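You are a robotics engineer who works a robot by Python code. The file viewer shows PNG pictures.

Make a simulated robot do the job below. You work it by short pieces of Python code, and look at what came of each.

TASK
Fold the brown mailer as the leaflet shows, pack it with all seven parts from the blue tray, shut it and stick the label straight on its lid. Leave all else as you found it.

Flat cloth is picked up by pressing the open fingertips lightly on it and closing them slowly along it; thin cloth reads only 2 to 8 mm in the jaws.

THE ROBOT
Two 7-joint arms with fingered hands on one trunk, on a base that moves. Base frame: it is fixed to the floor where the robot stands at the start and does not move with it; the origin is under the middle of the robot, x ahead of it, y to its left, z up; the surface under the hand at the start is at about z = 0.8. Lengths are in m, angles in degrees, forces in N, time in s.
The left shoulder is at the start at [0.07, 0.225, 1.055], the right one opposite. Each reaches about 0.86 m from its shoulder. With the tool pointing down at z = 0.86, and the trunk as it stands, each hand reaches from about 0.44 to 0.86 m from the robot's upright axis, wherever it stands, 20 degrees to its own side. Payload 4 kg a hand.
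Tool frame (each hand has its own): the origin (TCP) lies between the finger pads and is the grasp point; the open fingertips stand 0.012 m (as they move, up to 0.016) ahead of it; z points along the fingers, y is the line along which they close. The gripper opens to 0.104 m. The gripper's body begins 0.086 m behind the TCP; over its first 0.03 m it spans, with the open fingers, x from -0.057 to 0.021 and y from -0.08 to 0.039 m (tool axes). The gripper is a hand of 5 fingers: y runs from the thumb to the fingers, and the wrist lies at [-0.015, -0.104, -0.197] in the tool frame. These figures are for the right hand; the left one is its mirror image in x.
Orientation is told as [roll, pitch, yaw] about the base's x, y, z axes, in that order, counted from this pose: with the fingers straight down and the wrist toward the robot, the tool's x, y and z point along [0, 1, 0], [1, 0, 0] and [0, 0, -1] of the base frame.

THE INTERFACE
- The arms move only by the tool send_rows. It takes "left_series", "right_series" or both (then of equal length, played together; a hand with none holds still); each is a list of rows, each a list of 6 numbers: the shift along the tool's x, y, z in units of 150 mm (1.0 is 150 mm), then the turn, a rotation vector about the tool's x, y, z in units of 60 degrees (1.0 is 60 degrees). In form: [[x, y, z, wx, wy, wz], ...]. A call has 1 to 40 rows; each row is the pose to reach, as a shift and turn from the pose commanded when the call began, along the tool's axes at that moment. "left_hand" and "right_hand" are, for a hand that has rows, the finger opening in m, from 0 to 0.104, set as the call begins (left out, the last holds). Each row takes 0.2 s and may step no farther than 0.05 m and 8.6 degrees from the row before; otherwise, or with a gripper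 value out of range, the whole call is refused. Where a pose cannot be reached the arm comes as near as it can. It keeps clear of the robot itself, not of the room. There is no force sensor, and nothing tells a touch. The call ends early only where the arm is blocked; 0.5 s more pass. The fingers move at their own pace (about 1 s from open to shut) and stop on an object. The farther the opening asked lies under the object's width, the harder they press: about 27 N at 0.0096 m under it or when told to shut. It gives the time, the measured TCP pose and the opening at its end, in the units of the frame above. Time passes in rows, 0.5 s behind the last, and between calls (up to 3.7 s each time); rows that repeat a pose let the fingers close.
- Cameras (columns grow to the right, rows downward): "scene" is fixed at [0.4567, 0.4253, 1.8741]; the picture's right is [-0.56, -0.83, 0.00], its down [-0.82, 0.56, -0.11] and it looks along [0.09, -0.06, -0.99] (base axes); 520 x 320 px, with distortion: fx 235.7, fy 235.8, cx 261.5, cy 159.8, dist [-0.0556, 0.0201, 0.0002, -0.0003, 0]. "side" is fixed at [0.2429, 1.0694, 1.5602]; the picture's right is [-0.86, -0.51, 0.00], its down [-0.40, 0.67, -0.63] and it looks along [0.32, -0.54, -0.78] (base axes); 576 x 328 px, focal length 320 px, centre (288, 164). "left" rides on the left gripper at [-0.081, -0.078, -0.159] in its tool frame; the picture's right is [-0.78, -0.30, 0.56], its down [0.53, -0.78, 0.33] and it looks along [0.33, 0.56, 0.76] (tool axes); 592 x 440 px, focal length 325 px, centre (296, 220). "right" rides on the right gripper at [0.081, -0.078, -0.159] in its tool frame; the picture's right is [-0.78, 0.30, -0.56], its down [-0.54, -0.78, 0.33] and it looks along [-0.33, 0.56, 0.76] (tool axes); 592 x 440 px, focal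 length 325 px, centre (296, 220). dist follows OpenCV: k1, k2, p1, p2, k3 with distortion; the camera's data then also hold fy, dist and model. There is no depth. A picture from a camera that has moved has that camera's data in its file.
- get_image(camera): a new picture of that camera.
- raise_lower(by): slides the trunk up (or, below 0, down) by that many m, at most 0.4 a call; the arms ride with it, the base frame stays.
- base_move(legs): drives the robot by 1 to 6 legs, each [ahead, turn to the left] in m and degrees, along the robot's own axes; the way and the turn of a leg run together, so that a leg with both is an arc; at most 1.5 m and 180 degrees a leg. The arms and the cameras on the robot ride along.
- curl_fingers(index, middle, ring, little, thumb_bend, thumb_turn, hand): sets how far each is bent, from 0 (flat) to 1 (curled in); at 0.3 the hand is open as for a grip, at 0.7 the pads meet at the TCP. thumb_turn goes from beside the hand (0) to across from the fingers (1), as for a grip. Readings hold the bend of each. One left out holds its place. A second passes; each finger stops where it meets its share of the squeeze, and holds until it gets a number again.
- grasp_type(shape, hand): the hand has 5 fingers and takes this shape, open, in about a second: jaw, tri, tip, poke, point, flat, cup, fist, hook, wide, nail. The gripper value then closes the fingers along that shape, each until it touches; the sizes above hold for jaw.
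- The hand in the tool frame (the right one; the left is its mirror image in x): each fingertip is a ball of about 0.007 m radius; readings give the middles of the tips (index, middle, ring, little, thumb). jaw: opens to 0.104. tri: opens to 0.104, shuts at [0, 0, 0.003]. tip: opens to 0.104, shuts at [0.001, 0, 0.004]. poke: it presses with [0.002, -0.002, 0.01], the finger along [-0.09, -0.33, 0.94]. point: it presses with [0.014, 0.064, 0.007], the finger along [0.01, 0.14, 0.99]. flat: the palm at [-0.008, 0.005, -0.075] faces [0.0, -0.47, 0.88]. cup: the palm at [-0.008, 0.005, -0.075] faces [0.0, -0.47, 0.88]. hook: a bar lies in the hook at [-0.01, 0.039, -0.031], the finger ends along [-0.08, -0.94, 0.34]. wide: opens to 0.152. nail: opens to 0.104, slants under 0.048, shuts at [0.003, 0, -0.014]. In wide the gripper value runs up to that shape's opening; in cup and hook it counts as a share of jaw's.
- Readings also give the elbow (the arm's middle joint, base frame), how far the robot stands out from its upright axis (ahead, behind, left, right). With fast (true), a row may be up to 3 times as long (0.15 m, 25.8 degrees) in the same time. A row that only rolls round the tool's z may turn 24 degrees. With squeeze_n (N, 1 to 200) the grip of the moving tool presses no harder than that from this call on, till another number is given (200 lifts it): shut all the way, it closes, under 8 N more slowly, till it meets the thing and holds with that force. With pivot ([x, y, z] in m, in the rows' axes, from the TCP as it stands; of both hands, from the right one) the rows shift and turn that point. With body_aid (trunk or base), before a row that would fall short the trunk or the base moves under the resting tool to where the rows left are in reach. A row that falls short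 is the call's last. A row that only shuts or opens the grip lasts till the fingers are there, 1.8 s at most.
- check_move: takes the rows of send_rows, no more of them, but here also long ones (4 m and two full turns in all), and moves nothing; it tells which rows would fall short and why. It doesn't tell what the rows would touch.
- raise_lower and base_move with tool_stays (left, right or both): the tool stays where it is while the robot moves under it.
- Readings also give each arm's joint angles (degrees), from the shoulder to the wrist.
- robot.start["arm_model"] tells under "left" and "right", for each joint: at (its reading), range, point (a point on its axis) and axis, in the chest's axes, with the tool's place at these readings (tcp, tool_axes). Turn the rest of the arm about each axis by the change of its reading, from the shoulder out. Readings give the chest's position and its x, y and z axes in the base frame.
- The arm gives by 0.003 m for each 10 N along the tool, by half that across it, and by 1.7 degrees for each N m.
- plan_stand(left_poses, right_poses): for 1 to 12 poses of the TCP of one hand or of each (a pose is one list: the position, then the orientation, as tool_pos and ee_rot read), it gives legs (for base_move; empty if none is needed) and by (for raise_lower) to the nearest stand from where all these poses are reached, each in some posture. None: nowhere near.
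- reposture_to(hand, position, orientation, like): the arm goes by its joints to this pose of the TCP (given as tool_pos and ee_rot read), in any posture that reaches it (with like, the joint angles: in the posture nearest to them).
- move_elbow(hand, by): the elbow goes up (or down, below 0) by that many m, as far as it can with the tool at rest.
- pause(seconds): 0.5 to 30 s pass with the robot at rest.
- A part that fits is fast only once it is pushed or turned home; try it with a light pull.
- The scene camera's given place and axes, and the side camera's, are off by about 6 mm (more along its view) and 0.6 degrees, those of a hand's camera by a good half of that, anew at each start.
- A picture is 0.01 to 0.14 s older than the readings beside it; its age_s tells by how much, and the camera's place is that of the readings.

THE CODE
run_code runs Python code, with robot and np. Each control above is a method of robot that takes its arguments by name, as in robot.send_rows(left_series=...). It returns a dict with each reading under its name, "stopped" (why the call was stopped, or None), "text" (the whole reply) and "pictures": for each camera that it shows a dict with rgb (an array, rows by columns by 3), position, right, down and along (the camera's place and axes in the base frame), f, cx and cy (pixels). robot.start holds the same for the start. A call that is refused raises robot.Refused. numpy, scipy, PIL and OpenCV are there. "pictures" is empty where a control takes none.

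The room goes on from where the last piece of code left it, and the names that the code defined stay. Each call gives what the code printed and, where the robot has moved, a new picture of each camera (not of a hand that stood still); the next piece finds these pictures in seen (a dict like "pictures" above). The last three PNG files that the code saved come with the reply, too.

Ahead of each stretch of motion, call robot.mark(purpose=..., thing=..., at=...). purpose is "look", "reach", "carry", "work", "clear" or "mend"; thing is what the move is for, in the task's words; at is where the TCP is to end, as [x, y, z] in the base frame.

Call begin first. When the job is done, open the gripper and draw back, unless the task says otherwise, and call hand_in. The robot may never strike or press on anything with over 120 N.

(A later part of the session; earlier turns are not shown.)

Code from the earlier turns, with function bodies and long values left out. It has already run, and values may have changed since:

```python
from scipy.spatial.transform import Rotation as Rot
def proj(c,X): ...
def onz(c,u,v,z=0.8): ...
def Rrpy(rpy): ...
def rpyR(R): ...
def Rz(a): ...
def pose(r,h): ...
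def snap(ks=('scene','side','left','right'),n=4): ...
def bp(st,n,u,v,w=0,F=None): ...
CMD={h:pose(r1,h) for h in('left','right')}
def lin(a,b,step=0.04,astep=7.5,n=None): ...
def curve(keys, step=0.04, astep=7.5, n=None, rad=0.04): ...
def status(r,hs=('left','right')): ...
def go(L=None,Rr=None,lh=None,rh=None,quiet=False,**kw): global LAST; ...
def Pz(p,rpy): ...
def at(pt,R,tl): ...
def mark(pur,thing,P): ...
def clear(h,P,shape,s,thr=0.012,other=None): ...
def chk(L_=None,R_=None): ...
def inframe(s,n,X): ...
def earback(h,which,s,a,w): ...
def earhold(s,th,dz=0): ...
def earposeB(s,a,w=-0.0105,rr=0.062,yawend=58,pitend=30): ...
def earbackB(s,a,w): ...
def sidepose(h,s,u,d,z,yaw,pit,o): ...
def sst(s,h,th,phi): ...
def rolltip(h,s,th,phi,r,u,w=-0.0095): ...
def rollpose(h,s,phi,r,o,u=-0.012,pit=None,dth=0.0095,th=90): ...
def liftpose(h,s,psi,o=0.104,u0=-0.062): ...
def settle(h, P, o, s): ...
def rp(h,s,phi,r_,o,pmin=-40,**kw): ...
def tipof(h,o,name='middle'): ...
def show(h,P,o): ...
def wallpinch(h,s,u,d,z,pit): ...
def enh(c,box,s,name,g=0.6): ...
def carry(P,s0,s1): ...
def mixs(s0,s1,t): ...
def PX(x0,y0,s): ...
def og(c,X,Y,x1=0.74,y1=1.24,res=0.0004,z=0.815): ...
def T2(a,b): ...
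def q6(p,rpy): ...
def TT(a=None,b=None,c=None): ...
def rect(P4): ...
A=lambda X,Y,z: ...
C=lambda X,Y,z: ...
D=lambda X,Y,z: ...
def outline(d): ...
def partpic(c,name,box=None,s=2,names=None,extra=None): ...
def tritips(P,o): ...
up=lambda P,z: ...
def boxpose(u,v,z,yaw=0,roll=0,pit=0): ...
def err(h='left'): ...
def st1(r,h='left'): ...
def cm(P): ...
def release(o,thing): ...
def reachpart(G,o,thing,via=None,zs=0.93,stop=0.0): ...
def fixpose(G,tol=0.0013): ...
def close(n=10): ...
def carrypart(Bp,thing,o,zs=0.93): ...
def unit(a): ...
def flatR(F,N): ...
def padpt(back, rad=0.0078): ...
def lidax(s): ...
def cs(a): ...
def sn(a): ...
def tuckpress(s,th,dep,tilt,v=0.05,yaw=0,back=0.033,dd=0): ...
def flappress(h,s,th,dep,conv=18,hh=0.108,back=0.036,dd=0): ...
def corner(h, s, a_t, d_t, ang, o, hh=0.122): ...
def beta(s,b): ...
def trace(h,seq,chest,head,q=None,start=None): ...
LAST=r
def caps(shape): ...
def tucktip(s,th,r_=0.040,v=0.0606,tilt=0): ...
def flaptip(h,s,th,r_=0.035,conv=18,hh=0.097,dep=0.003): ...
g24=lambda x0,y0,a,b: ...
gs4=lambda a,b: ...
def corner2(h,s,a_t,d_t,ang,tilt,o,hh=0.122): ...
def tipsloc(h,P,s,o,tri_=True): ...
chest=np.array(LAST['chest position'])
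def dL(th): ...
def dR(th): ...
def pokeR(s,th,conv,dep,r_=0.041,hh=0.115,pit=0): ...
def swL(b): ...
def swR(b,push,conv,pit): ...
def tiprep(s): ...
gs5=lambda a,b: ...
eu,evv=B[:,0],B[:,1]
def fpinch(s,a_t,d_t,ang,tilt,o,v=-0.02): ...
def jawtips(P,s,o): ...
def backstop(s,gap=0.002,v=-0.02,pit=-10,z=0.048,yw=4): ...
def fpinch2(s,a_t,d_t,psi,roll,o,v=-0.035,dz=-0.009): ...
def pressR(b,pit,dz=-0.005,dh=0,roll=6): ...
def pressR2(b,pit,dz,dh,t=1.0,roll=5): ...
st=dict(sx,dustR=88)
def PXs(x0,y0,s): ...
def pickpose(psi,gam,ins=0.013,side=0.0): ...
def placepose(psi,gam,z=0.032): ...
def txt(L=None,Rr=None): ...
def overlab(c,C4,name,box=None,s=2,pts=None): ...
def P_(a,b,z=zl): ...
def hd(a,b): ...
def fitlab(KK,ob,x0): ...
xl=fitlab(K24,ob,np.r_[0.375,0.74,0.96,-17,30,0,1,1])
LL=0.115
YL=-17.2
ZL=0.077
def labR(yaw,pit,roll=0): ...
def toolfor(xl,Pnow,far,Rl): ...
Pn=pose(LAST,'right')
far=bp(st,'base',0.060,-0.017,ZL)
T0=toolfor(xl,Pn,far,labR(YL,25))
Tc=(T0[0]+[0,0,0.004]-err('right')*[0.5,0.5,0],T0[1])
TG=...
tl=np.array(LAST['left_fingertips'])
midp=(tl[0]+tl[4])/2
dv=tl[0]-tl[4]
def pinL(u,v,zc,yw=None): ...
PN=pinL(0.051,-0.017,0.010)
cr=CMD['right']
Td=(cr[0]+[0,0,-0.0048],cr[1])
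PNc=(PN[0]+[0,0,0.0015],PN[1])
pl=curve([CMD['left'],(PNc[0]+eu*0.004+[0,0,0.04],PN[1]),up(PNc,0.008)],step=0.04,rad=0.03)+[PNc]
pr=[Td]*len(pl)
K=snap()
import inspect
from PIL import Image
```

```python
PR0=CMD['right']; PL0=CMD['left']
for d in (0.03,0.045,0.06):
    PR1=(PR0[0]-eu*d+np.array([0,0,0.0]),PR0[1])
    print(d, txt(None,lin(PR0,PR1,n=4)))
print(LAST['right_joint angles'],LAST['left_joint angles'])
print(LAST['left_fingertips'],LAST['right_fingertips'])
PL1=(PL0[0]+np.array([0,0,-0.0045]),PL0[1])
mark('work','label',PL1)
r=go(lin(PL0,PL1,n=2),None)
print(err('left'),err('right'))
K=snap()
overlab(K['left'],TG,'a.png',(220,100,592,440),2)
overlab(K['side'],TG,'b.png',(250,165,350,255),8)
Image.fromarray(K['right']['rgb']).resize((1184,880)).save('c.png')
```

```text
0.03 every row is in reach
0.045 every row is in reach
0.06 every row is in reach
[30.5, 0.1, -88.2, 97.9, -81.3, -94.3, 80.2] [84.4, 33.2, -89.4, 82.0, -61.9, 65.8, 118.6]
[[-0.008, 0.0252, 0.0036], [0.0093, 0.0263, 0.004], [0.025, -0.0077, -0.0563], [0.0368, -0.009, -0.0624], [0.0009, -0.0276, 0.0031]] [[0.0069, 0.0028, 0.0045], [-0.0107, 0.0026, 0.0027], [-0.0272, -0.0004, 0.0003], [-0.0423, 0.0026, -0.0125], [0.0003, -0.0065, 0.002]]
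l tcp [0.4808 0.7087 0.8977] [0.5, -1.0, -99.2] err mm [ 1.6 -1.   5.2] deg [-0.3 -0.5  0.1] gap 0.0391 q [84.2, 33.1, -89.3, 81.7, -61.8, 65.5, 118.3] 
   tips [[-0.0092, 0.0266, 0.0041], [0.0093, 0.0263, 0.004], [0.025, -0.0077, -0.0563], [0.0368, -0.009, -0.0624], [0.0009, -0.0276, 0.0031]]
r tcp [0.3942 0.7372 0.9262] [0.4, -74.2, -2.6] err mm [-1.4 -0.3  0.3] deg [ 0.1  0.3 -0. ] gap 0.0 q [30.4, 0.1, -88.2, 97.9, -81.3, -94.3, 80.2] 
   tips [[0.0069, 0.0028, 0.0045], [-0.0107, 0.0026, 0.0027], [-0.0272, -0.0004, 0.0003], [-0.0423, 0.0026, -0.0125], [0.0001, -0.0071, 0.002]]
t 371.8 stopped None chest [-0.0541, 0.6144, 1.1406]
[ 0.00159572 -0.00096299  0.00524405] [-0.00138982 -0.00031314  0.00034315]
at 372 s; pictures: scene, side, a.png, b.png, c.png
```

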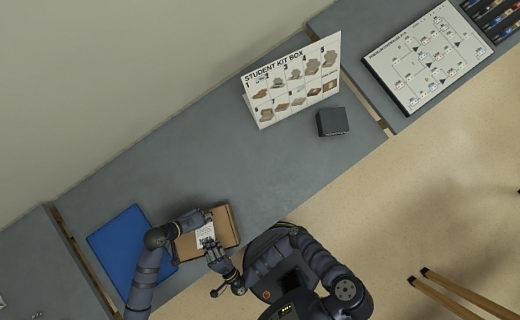

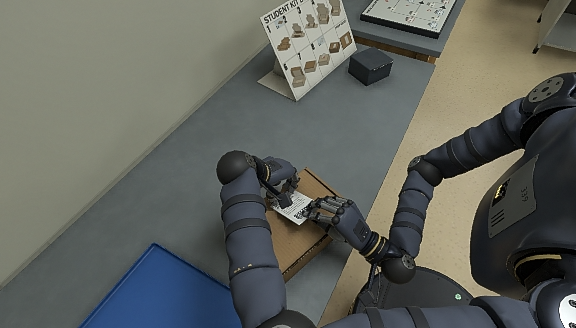

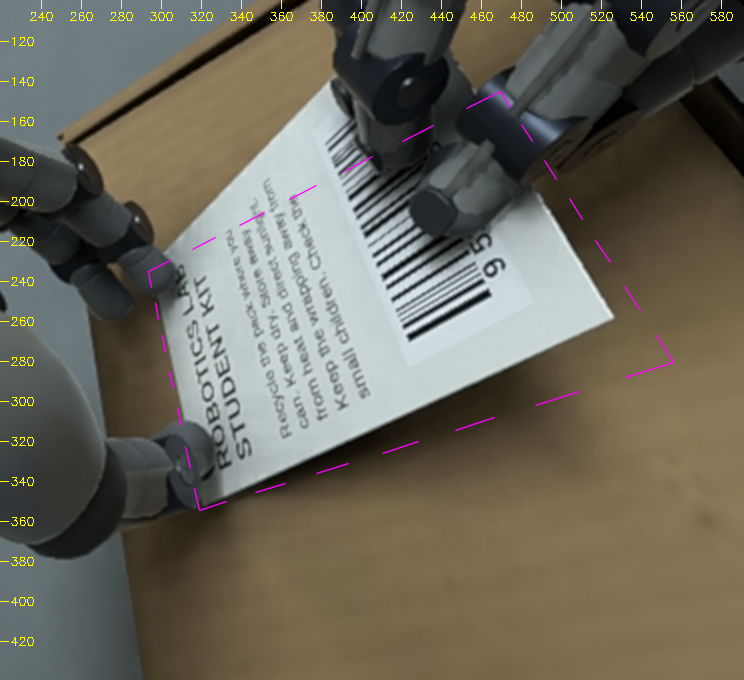

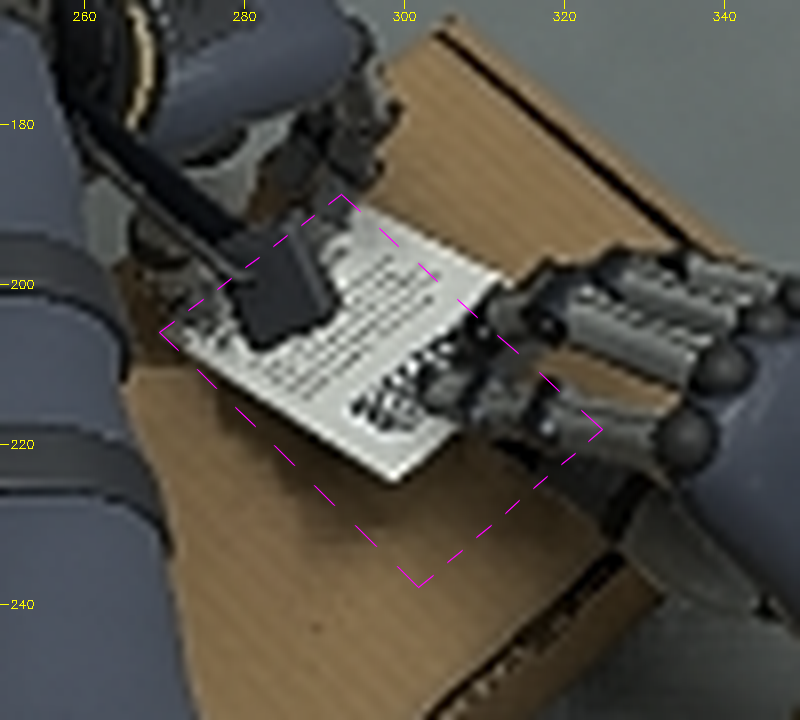

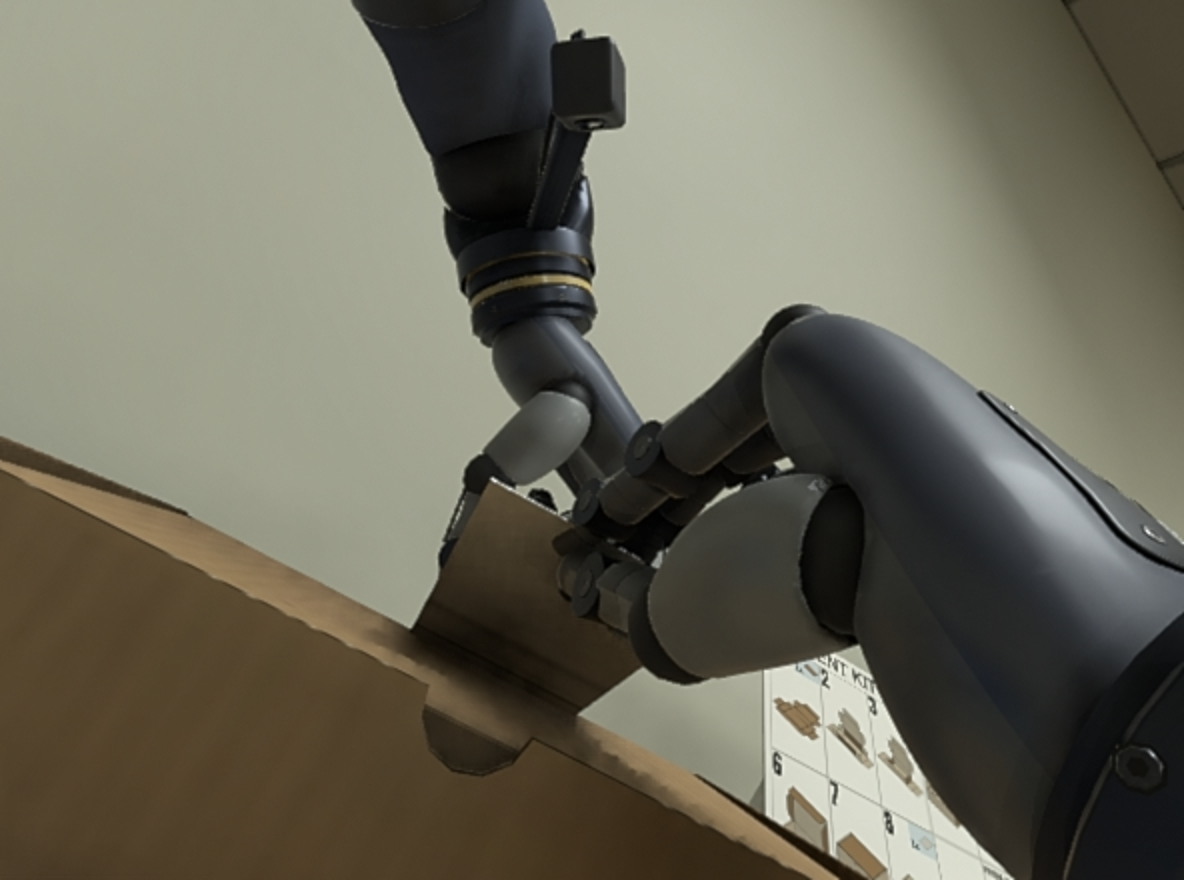

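```python
PL2=(PL1[0]+np.array([0,0,-0.002]),PL1[1])
mark('clear','label',(PR0[0]-eu*0.045,PR0[1]))
r=go([PL2],[PR0],rh=0.024)
K=snap()
overlab(K['left'],TG,'a.png',(220,100,592,440),2)
overlab(K['side'],TG,'b.png',(250,165,350,255),8)
Image.fromarray(K['right']['rgb']).resize((1184,880)).save('c.png')
```

```text
l tcp [0.4803 0.7076 0.8937] [0.5, -0.5, -99.3] err mm [ 1.1 -2.1  3.2] deg [ 0.2 -0.5  0. ] gap 0.0387 q [84.2, 32.9, -89.5, 81.7, -62.2, 65.5, 118.4] 
   tips [[-0.0092, 0.0266, 0.0041], [0.0093, 0.0263, 0.004], [0.025, -0.0077, -0.0563], [0.0368, -0.009, -0.0624], [0.0002, -0.0265, 0.0028]]
r tcp [0.394  0.738  0.9267] [0.4, -74.2, -2.6] err mm [-1.6  0.5  0.8] deg [ 0.1  0.3 -0. ] gap 0.0323 q [30.5, 0.1, -88.1, 97.9, -81.2, -94.2, 80.3] 
   tips [[0.006, 0.0189, 0.0041], [-0.0108, 0.018, 0.004], [-0.0278, 0.0205, 0.0], [-0.0423, 0.0203, -0.0123], [0.0, -0.0308, 0.0034]]
t 373.2 stopped None chest [-0.054, 0.6144, 1.1405]
at 373 s; pictures: scene, right, side, a.png, b.png, c.png
```

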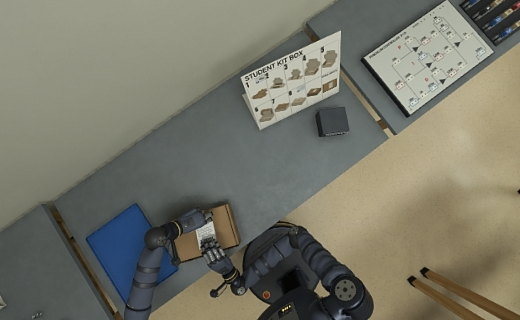

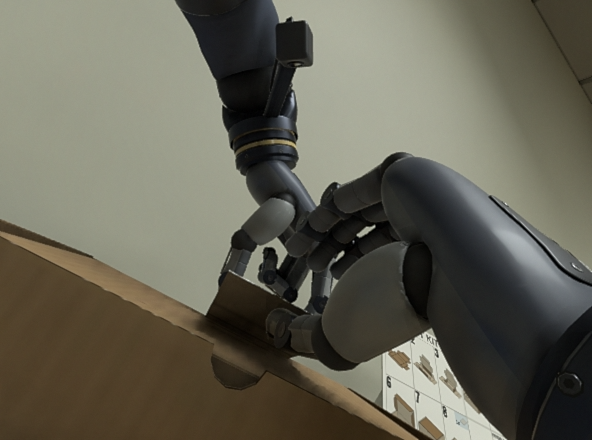

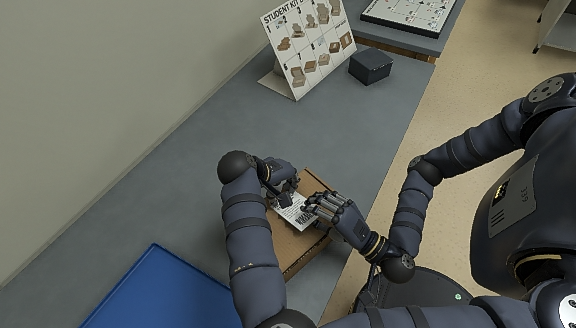

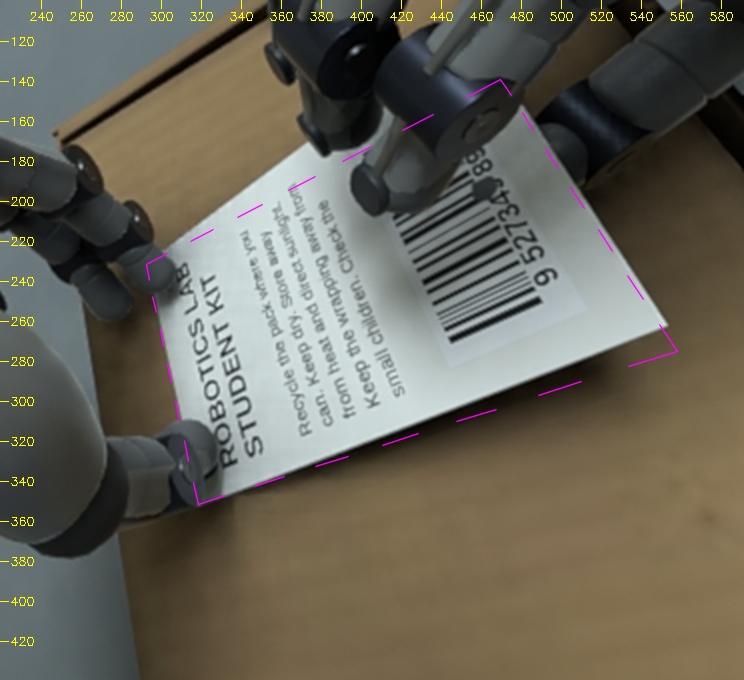

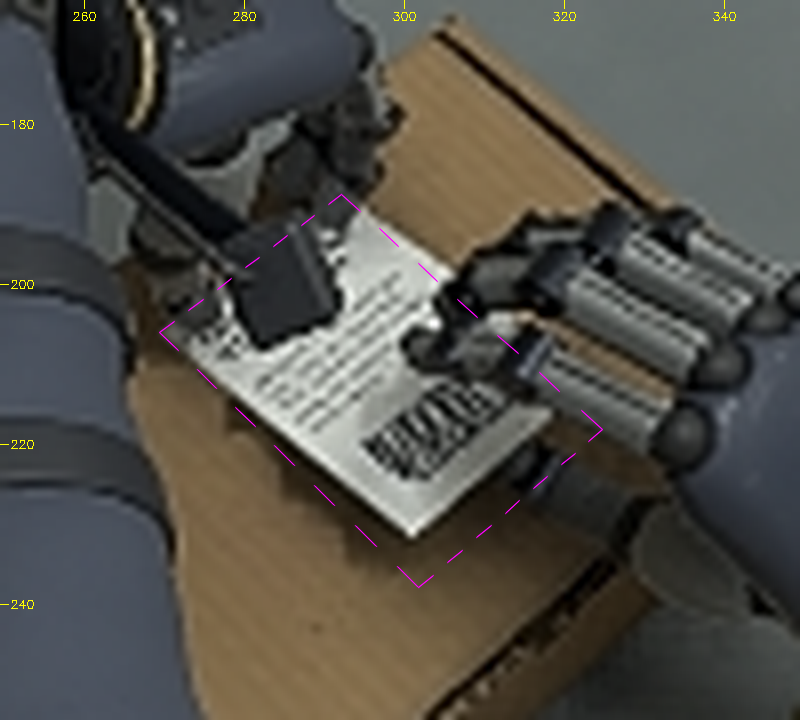

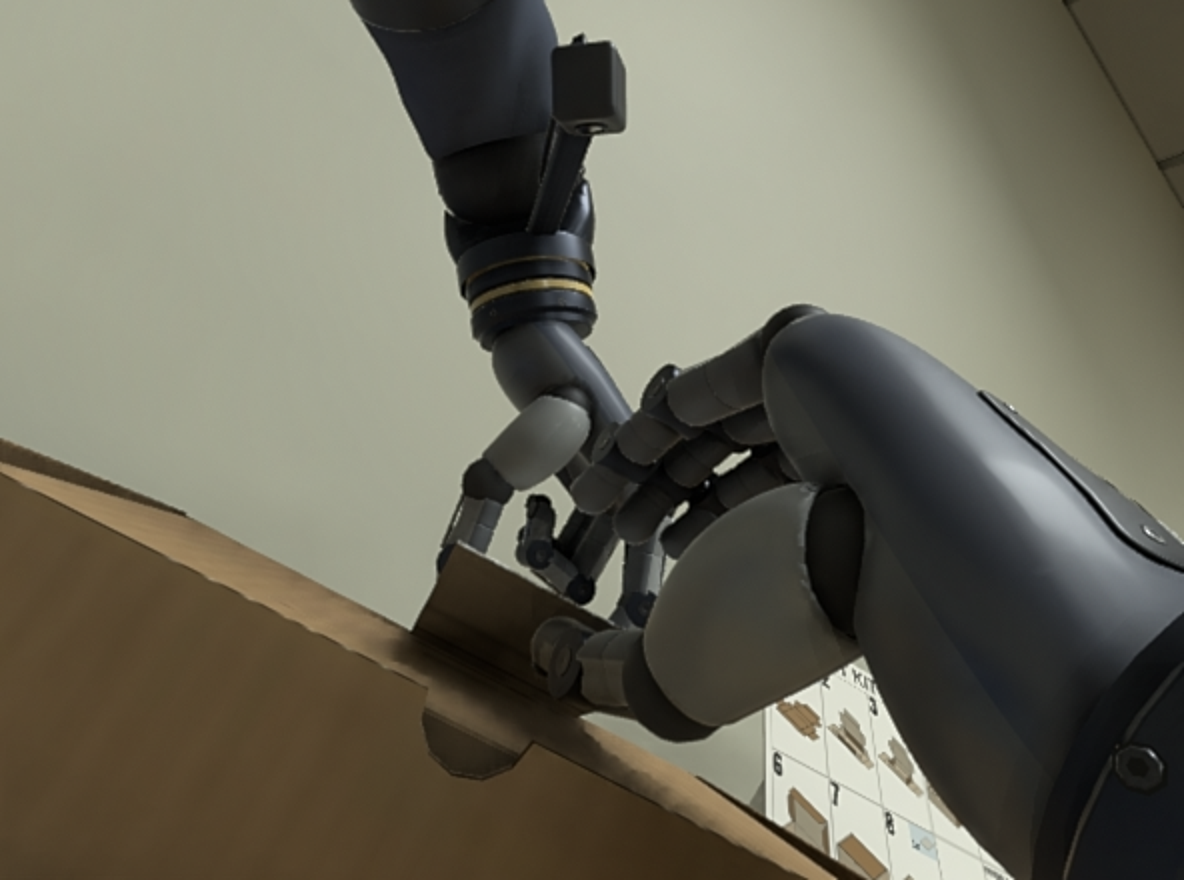

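```python
Ls=[(PL2[0]+np.array([0,0,-d]),PL2[1]) for d in (0.002,0.0025,0.003,0.0035,0.004,0.004)]
Rs=[(PR0[0]-eu*d+np.array([0,0,z]),PR0[1]) for d,z in ((0.0,0.0),(0.006,0.001),(0.014,0.002),(0.024,0.002),(0.036,0.003),(0.05,0.005))]
print(txt(Ls,Rs))
r=go(Ls,Rs)
K=snap()
overlab(K['left'],TG,'a.png',(220,100,592,440),2)
overlab(K['side'],TG,'b.png',(250,165,350,255),8)
Image.fromarray(K['right']['rgb']).resize((1184,880)).save('c.png')
```

```text
every row is in reach
l tcp [0.4795 0.7077 0.8927] [0.5, -0.4, -99.3] err mm [ 0.3 -2.   6.2] deg [ 0.3 -0.6  0. ] gap 0.0389 q [84.1, 32.9, -89.7, 82.0, -62.5, 65.2, 118.6] 
   tips [[-0.0092, 0.0266, 0.0041], [0.0093, 0.0263, 0.004], [0.025, -0.0077, -0.0563], [0.0368, -0.009, -0.0624], [-0.0009, -0.0286, 0.0032]]
r tcp [0.3469 0.7511 0.9312] [0.4, -74.2, -2.6] err mm [-0.9 -1.1  0.3] deg [ 0.1  0.3 -0. ] gap 0.0243 q [25.1, -3.2, -90.1, 99.1, -87.2, -95.7, 75.9] 
   tips [[0.006, 0.0189, 0.0041], [-0.0108, 0.018, 0.004], [-0.0278, 0.0205, 0.0], [-0.0423, 0.0203, -0.0123], [0.0004, -0.0195, 0.0031]]
t 375.5 stopped None chest [-0.0546, 0.6144, 1.1402]
at 375 s; pictures: scene, right, side, a.png, b.png, c.png
```

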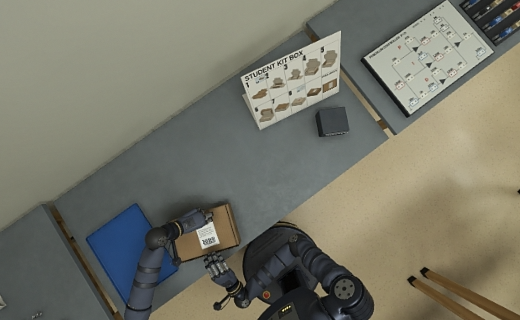

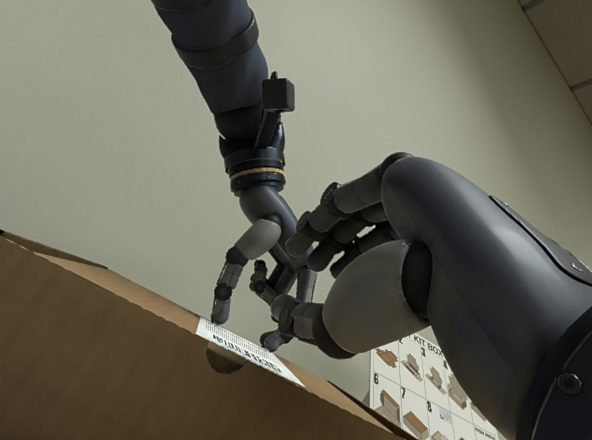

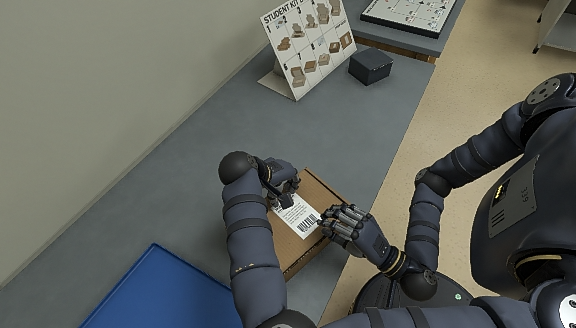

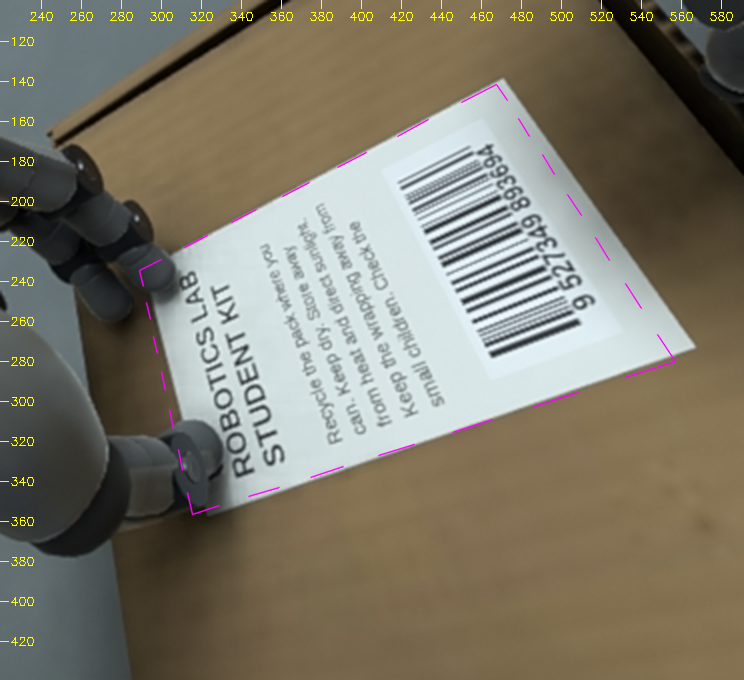

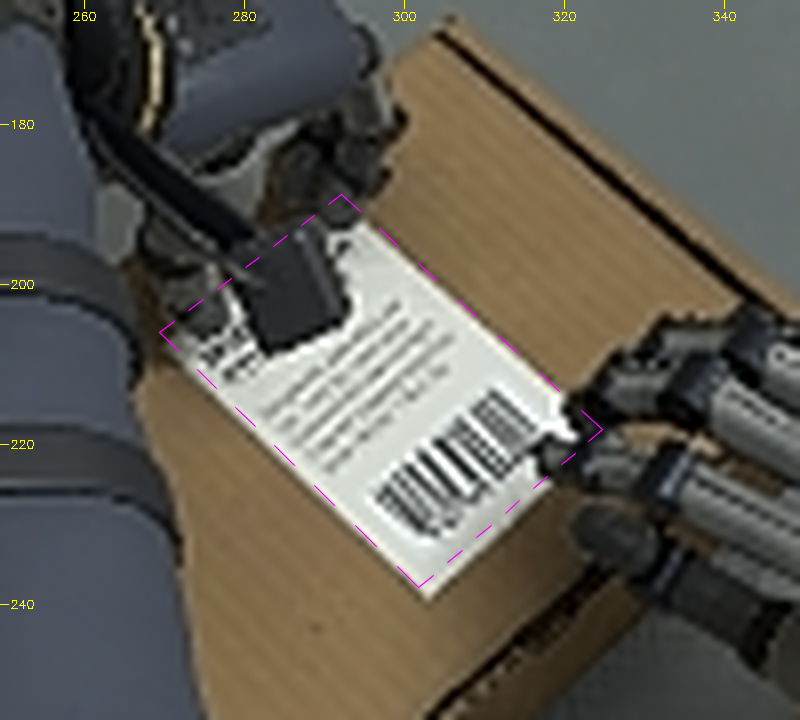

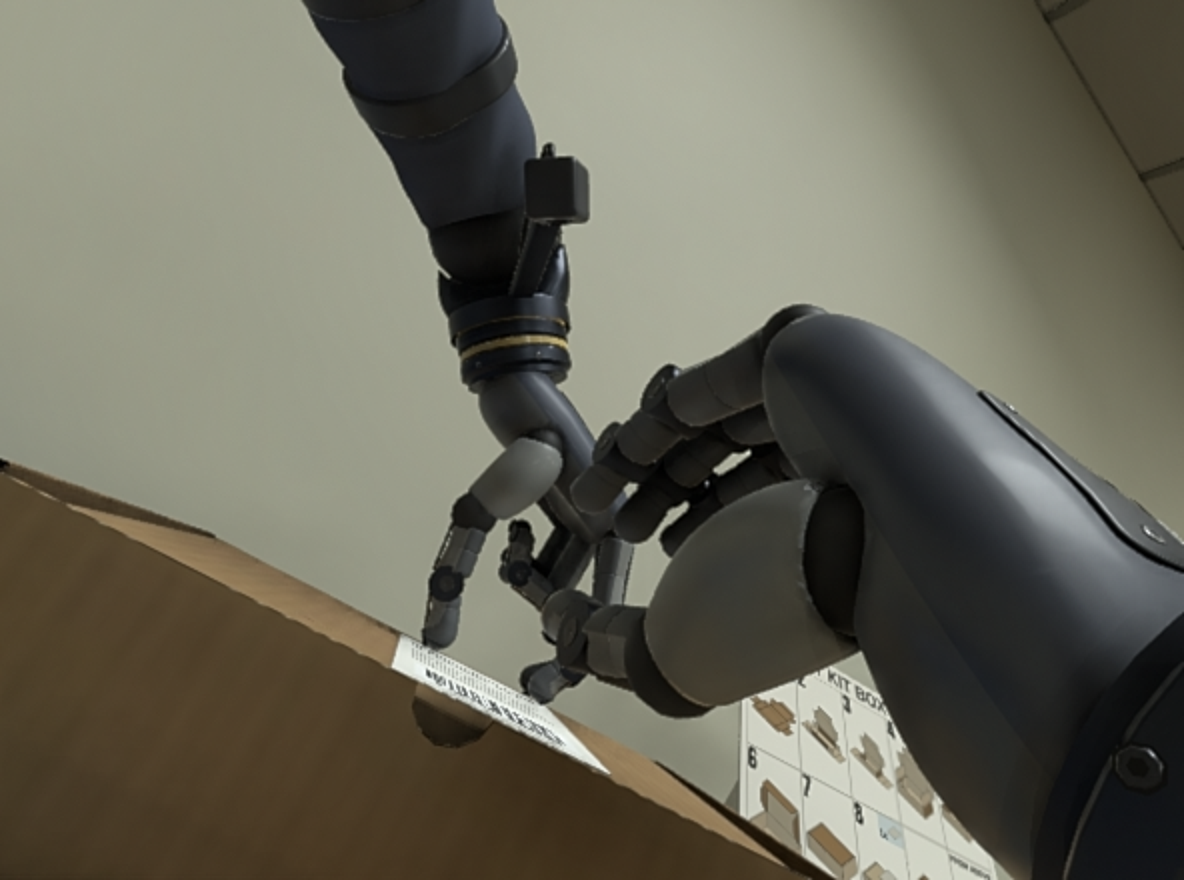

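```python
c_=K['left']
Image.fromarray(c_['rgb']).resize((1184,880),Image.BICUBIC).save('a.png')
import cv2
def rect_top(cam,name,z=0.882,half=0.16,res=0.0004):
    n=int(2*half/res)
    a=(np.arange(n)-n/2)*res
    VV,UU=np.meshgrid(-a,-a)
    o=np.array([st['x'],st['y'],z])
    X=o+UU[...,None]*eu+VV[...,None]*evv
    P=np.array([proj(cam,x) for x in X[::40,::40].reshape(-1,3)])
    return X
try:
    print(proj(c_,TG[0]), proj(c_,TG))
except Exception as e: print('E',e)
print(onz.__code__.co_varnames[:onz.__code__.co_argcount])
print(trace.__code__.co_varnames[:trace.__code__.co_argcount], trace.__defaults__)
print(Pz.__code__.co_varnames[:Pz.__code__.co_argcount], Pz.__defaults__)
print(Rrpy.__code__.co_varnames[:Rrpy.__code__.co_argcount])
```

```text
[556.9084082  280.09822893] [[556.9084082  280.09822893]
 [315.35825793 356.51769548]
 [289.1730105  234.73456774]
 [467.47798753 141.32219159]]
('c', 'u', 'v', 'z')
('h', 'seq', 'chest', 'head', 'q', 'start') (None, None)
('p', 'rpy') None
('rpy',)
at 375 s; pictures: a.png
```

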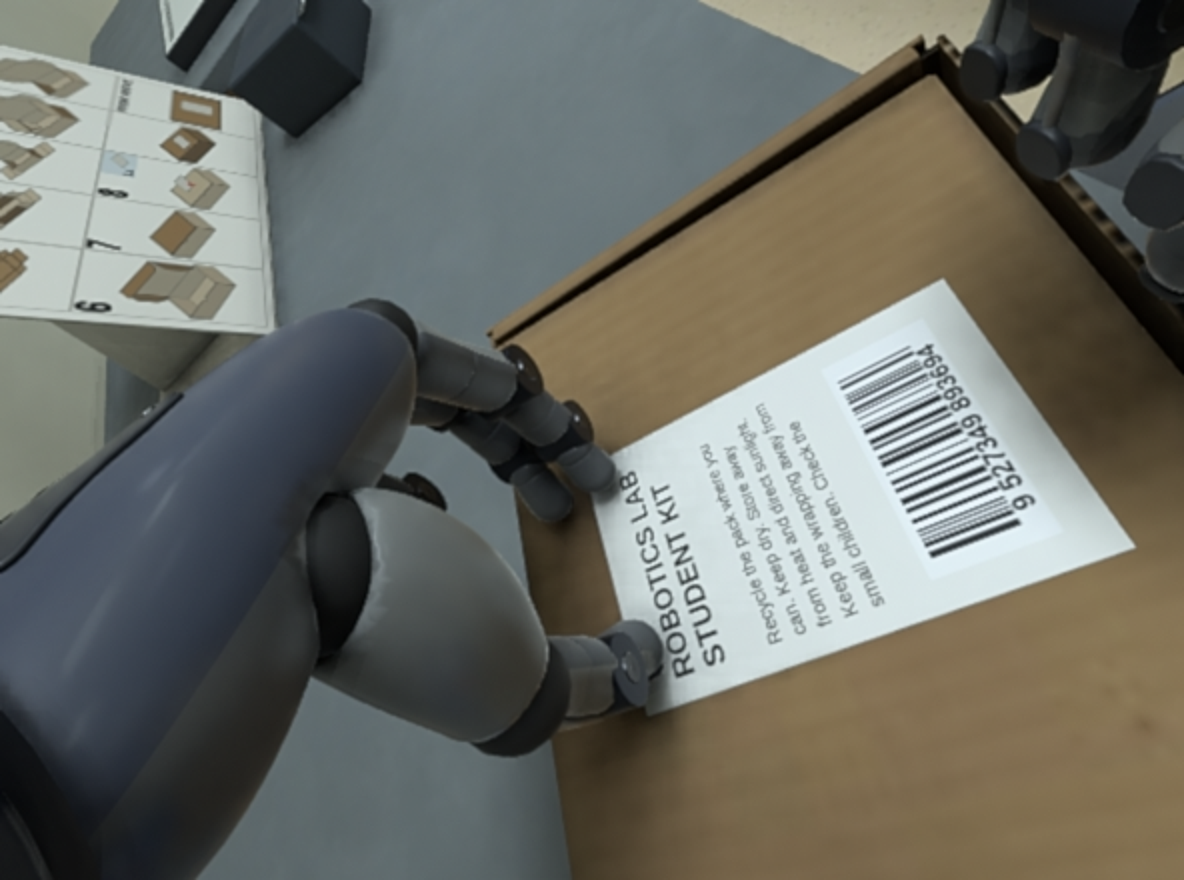

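```python
def rect_top(cam,name,z=0.882,half=0.16,res=0.0004):
    n=int(2*half/res)
    a=(np.arange(n)-n/2)*res
    VV,UU=np.meshgrid(-a,-a)
    o=np.array([st['x'],st['y'],z])
    X=o+UU[...,None]*eu+VV[...,None]*evv
    P=proj(cam,X.reshape(-1,3)).reshape(n,n,2).astype(np.float32)
    im=cv2.remap(cam['rgb'],P[...,0],P[...,1],cv2.INTER_CUBIC)
    Image.fromarray(im).save(name)
    return im
im=rect_top(c_,'a.png'); im2=rect_top(K['side'],'b.png')
def ang(p,q_):
    a=onz(c_,p[0]/2,p[1]/2,0.882); b=onz(c_,q_[0]/2,q_[1]/2,0.882)
    d=b-a; return np.round(inframe(st,'base',a)[:2],4),np.round(inframe(st,'base',b)[:2],4),round(np.degrees(np.arctan2(d[1],d[0])),2)
print('label left',ang((1135,546),(648,715)))
print('label right',ang((944,279),(615,453)))
print('label near',ang((944,279),(1135,546)))
print('lid right',ang((932,76),(505,343)))
print('lid front',ang((934,76),(1184,372)))
print('lid back',ang((519,500),(573,878)))
```

```text
label left (array([-0.0594,  0.0197]), array([0.0549, 0.0228]), np.float64(-15.55))
label right (array([-0.0571, -0.0547]), array([ 0.0455, -0.0541]), np.float64(-16.73))
label near (array([-0.0571, -0.0547]), array([-0.0594,  0.0197]), np.float64(74.62))
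lid right (array([-0.0824, -0.1171]), array([ 0.0806, -0.1226]), np.float64(-19.02))
lid front (array([-0.0828, -0.1167]), array([-0.0834, -0.0088]), np.float64(73.24))
lid back (array([ 0.0858, -0.0552]), array([0.0875, 0.055 ]), np.float64(72.02))
at 375 s; pictures: a.png, b.png
```

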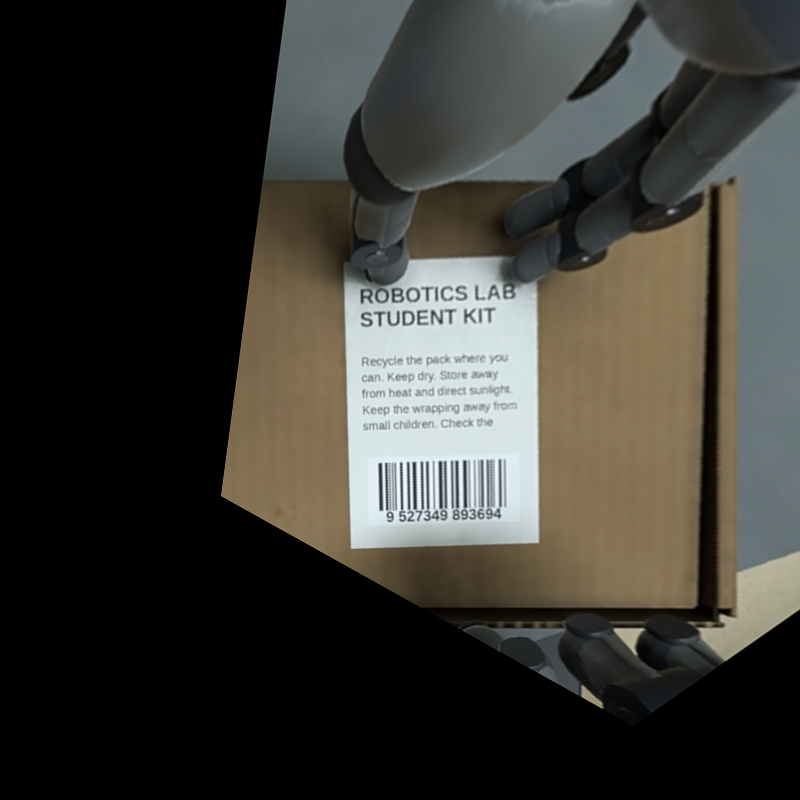

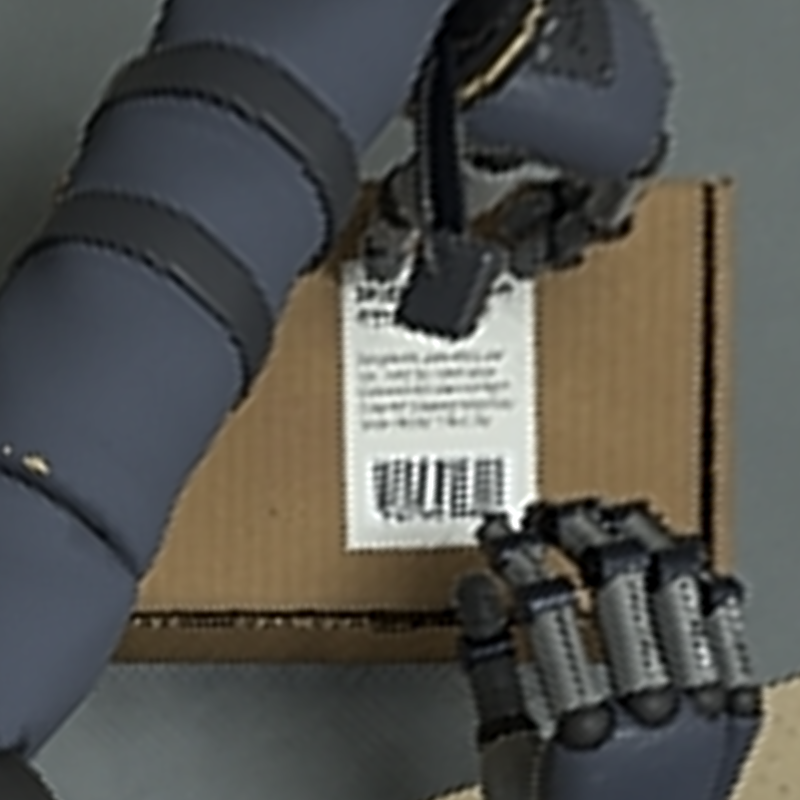

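```python
import os,glob
print(sorted(glob.glob('*.png')))
Image.fromarray(c_['rgb'][20:170,0:150]).resize((900,900),Image.BICUBIC).rotate(-90).save('a.png')
Image.fromarray(K['side']['rgb'][0:110,250:370]).resize((960,880),Image.BICUBIC).save('b.png')
PRc=CMD['right']
for tgt in (Pz([0.30,0.62,1.00],[0,-65,-5]),Pz([0.31,0.56,1.00],[0,-60,0]),Pz([0.33,0.52,1.02],[0,-55,5])):
    seq=curve([PRc,(PRc[0]-eu*0.02+np.array([0,-0.01,0.035]),PRc[1]),tgt])
    print(len(seq),txt(None,seq))
    print(trace('right',seq,np.array(LAST['chest position']),3.0))
```

```text
['a.png', 'b.png', 'c.png', 'o_left.png', 'o_scene.png', 'o_side.png', 'right.png', 'scene.png', 'side.png']
5 right hand would fall short: row 2, 3, 4, 5 (row 2: the arm would meet the robot's body; short by 0.015 m and 1.0 degrees; the last pose is in reach with the trunk moved by 0.1 m; with body_aid the ro
[(array([ 25.,  -3., -90., 105., -88., -96.,  70.]), np.float64(0.0), array([0.16, 0.44, 0.84])), (array([ 24.,  -0., -90., 113., -88., -97.,  64.]), np.float64(0.0), array([0.16, 0.42, 0.84])), (array([ 23.,   3., -90., 121., -87., -98.,  60.]), np.float64(0.0), array([0.16, 0.4 , 0.84])), (array([  22.,    6.,  -90.,  128.,  -87., -100.,   56.]), np.float64(0.0), array([0.15, 0.38, 0.83])), (array([  21.,   10.,  -89.,  135.,  -87., -101.,   52.]), np.float64(0.0), array([0.15, 0.36, 0.83]))]
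6 right hand would fall short: row 2, 3, 4, 5, 6 (row 2: the arm would meet the robot's body; short by 0.02 m and 1.0 degrees; the last pose is in reach with the trunk moved by 0.1 m; with body_aid the 
[(array([ 25.,  -3., -90., 106., -88., -96.,  69.]), np.float64(0.0), array([0.16, 0.44, 0.84])), (array([ 24.,   2., -90., 116., -86., -96.,  64.]), np.float64(0.0), array([0.16, 0.41, 0.84])), (array([ 24.,   7., -89., 125., -84., -97.,  61.]), np.float64(0.0), array([0.16, 0.38, 0.84])), (array([ 23.,  12., -88., 133., -82., -97.,  58.]), np.float64(0.0), array([0.16, 0.35, 0.84])), (array([ 23.,  18., -87., 141., -79., -98.,  56.]), np.float64(0.0), array([0.15, 0.32, 0.85])), (array([  35.,   20.,  -98.,  142.,  -78., -113.,   60.]), np.float64(25.3), array([0.21, 0.31, 0.88]))]
7 right hand would fall short: row 2, 3, 4, 5, 6, 7 (row 2: the arm would meet the robot's body; short by 0.02 m and 2.0 degrees; the last pose is in reach with the trunk moved by 0.15 m; with body_aid 
[(array([ 25.,  -3., -90., 106., -87., -96.,  69.]), np.float64(0.0), array([0.16, 0.44, 0.84])), (array([ 25.,   2., -89., 117., -85., -96.,  64.]), np.float64(0.0), array([0.17, 0.41, 0.84])), (array([ 25.,   8., -88., 127., -81., -95.,  61.]), np.float64(0.0), array([0.17, 0.37, 0.84])), (array([ 25.,  14., -86., 136., -77., -95.,  58.]), np.float64(0.0), array([0.17, 0.34, 0.85])), (array([  29.,   20.,  -87.,  142.,  -72., -100.,   58.]), np.float64(7.8), array([0.19, 0.31, 0.86])), (array([  42.,   22.,  -97.,  142.,  -69., -113.,   64.]), np.float64(37.6), array([0.24, 0.3 , 0.91])), (array([  42.,   28.,  -97.,  142.,  -70., -113.,   68.]), np.float64(66.6), array([0.23, 0.27, 0.91]))]
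at 375 s; pictures: scene, side, a.png, b.png
```

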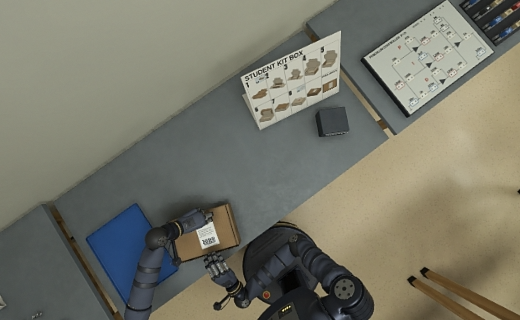

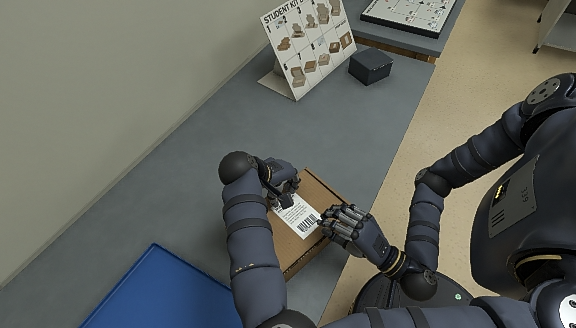

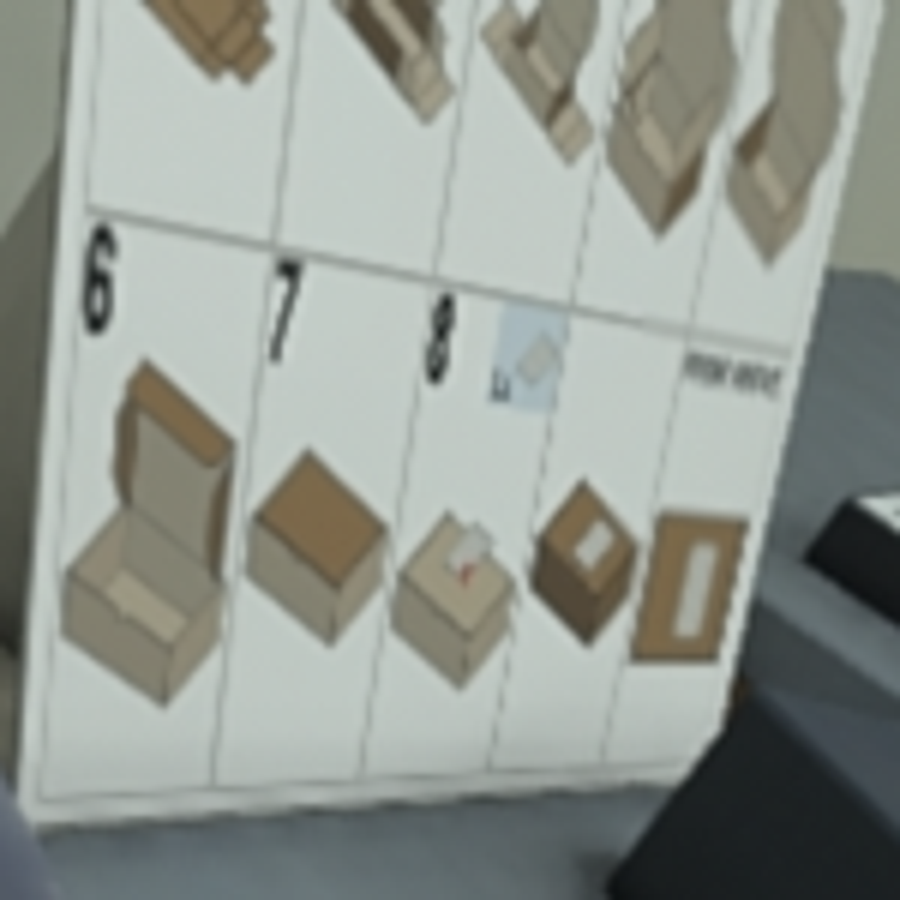

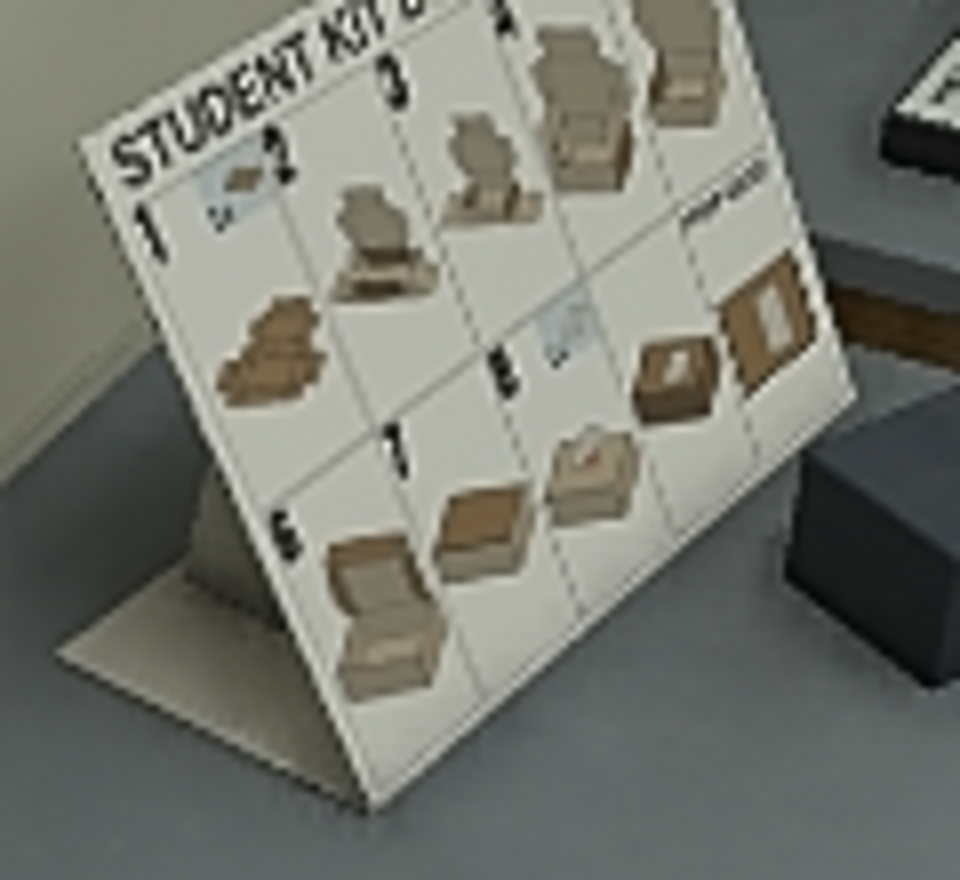

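```python
for mid,tgt in ((Pz([0.350,0.725,0.965],[0,-68,-2]),Pz([0.38,0.55,0.99],[0,-45,0])),
                (Pz([0.352,0.71,0.965],[0,-62,-2]),Pz([0.38,0.52,0.99],[0,-40,0])),
                (Pz([0.355,0.70,0.96],[0,-62,0]),Pz([0.40,0.50,0.98],[0,-40,5])),
                (Pz([0.355,0.70,0.96],[0,-62,5]),Pz([0.42,0.50,0.98],[0,-45,15]))):
    seq=curve([PRc,mid,tgt])
    print(len(seq),txt(None,seq))
    for t in trace('right',seq,np.array(LAST['chest position']),3.0): print('  ',t)
```

```text
6 right hand would fall short: row 6 (row 6: joint 4 at its end (1 is at the shoulder); short by 0.025 m and 3.0 degrees; the last pose is in reach with the trunk moved by 0.05 m; with body_aid the robo
   (array([ 25.,  -1., -87., 110., -82., -95.,  68.]), np.float64(0.0), array([0.17, 0.42, 0.84]))
   (array([ 25.,   3., -84., 120., -76., -95.,  62.]), np.float64(0.0), array([0.17, 0.4 , 0.84]))
   (array([ 25.,   8., -80., 128., -70., -96.,  58.]), np.float64(0.0), array([0.17, 0.37, 0.84]))
   (array([ 25.,  13., -75., 136., -62., -96.,  55.]), np.float64(0.0), array([0.17, 0.35, 0.85]))
   (array([ 25.,  17., -70., 142., -53., -98.,  52.]), np.float64(1.1), array([0.17, 0.32, 0.85]))
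   (array([  30.,   20.,  -67.,  142.,  -46., -104.,   53.]), np.float64(24.3), array([0.2 , 0.31, 0.87]))
7 right hand would fall short: row 6, 7 (row 6: joint 4 at its end (1 is at the shoulder); short by 0.022 m and 2.0 degrees; the last pose is in reach with the trunk moved by 0.1 m; with body_aid the ro
   (array([ 25.,  -1., -87., 109., -81., -95.,  68.]), np.float64(0.0), array([0.17, 0.43, 0.84]))
   (array([ 25.,   2., -83., 119., -74., -96.,  61.]), np.float64(0.0), array([0.17, 0.41, 0.84]))
   (array([ 24.,   6., -79., 128., -68., -97.,  57.]), np.float64(0.0), array([0.17, 0.38, 0.84]))
   (array([ 24.,  11., -75., 135., -62., -97.,  53.]), np.float64(0.0), array([0.17, 0.36, 0.84]))
   (array([ 24.,  15., -69., 142., -54., -99.,  50.]), np.float64(0.0), array([0.17, 0.33, 0.85]))
   (array([  28.,   18.,  -67.,  142.,  -48., -104.,   51.]), np.float64(22.0), array([0.19, 0.32, 0.86]))
   (array([  39.,   23.,  -67.,  142.,  -34., -113.,   57.]), np.float64(42.3), array([0.23, 0.29, 0.9 ]))
7 right hand would fall short: row 6, 7 (row 6: joint 4 at its end (1 is at the shoulder); short by 0.034 m and 4.0 degrees; the last pose is in reach with the trunk moved by 0.1 m; with body_aid the ro
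   (array([ 25.,   1., -87., 111., -80., -94.,  69.]), np.float64(0.0), array([0.17, 0.41, 0.84]))
   (array([ 25.,   6., -83., 122., -72., -94.,  63.]), np.float64(0.0), array([0.17, 0.39, 0.84]))
   (array([ 25.,  11., -79., 130., -65., -94.,  59.]), np.float64(0.0), array([0.17, 0.35, 0.85]))
   (array([ 26.,  18., -74., 138., -56., -94.,  57.]), np.float64(0.0), array([0.17, 0.32, 0.85]))
   (array([ 26.,  23., -68., 142., -48., -94.,  56.]), np.float64(6.8), array([0.17, 0.29, 0.86]))
   (array([ 10.,  16., -48., 142., -44., -80.,  42.]), np.float64(28.4), array([0.1 , 0.32, 0.83]))
   (array([ -8., -21., -19., 142., -28., -58.,  -6.]), np.float64(45.1), array([-0.  ,  0.52,  0.83]))
8 right hand would fall short: row 6, 7, 8 (row 6: joint 4 at its end (1 is at the shoulder); short by 0.006 m and 1.0 degrees; the last pose is in reach with the trunk moved by 0.05 m; with body_aid th
   (array([ 26.,   2., -88., 110., -80., -93.,  71.]), np.float64(0.0), array([0.17, 0.41, 0.84]))
   (array([ 26.,   7., -85., 121., -72., -91.,  66.]), np.float64(0.0), array([0.18, 0.38, 0.85]))
   (array([ 27.,  14., -81., 130., -64., -90.,  63.]), np.float64(0.0), array([0.18, 0.34, 0.85]))
   (array([ 28.,  21., -78., 136., -56., -88.,  63.]), np.float64(0.0), array([0.19, 0.3 , 0.86]))
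   (array([ 29.,  28., -73., 141., -47., -86.,  64.]), np.float64(0.0), array([0.19, 0.26, 0.88]))
   (array([ 23.,  32., -62., 142., -42., -77.,  61.]), np.float64(13.1), array([0.15, 0.24, 0.88]))
   (array([ -7.,   6., -23., 142., -19., -48.,  16.]), np.float64(25.7), array([0.01, 0.36, 0.81]))
   (array([ -2.,  13., -12., 142.,   3., -52.,  11.]), np.float64(29.6), array([0.04, 0.32, 0.82]))
at 375 s; pictures: scene, side
```

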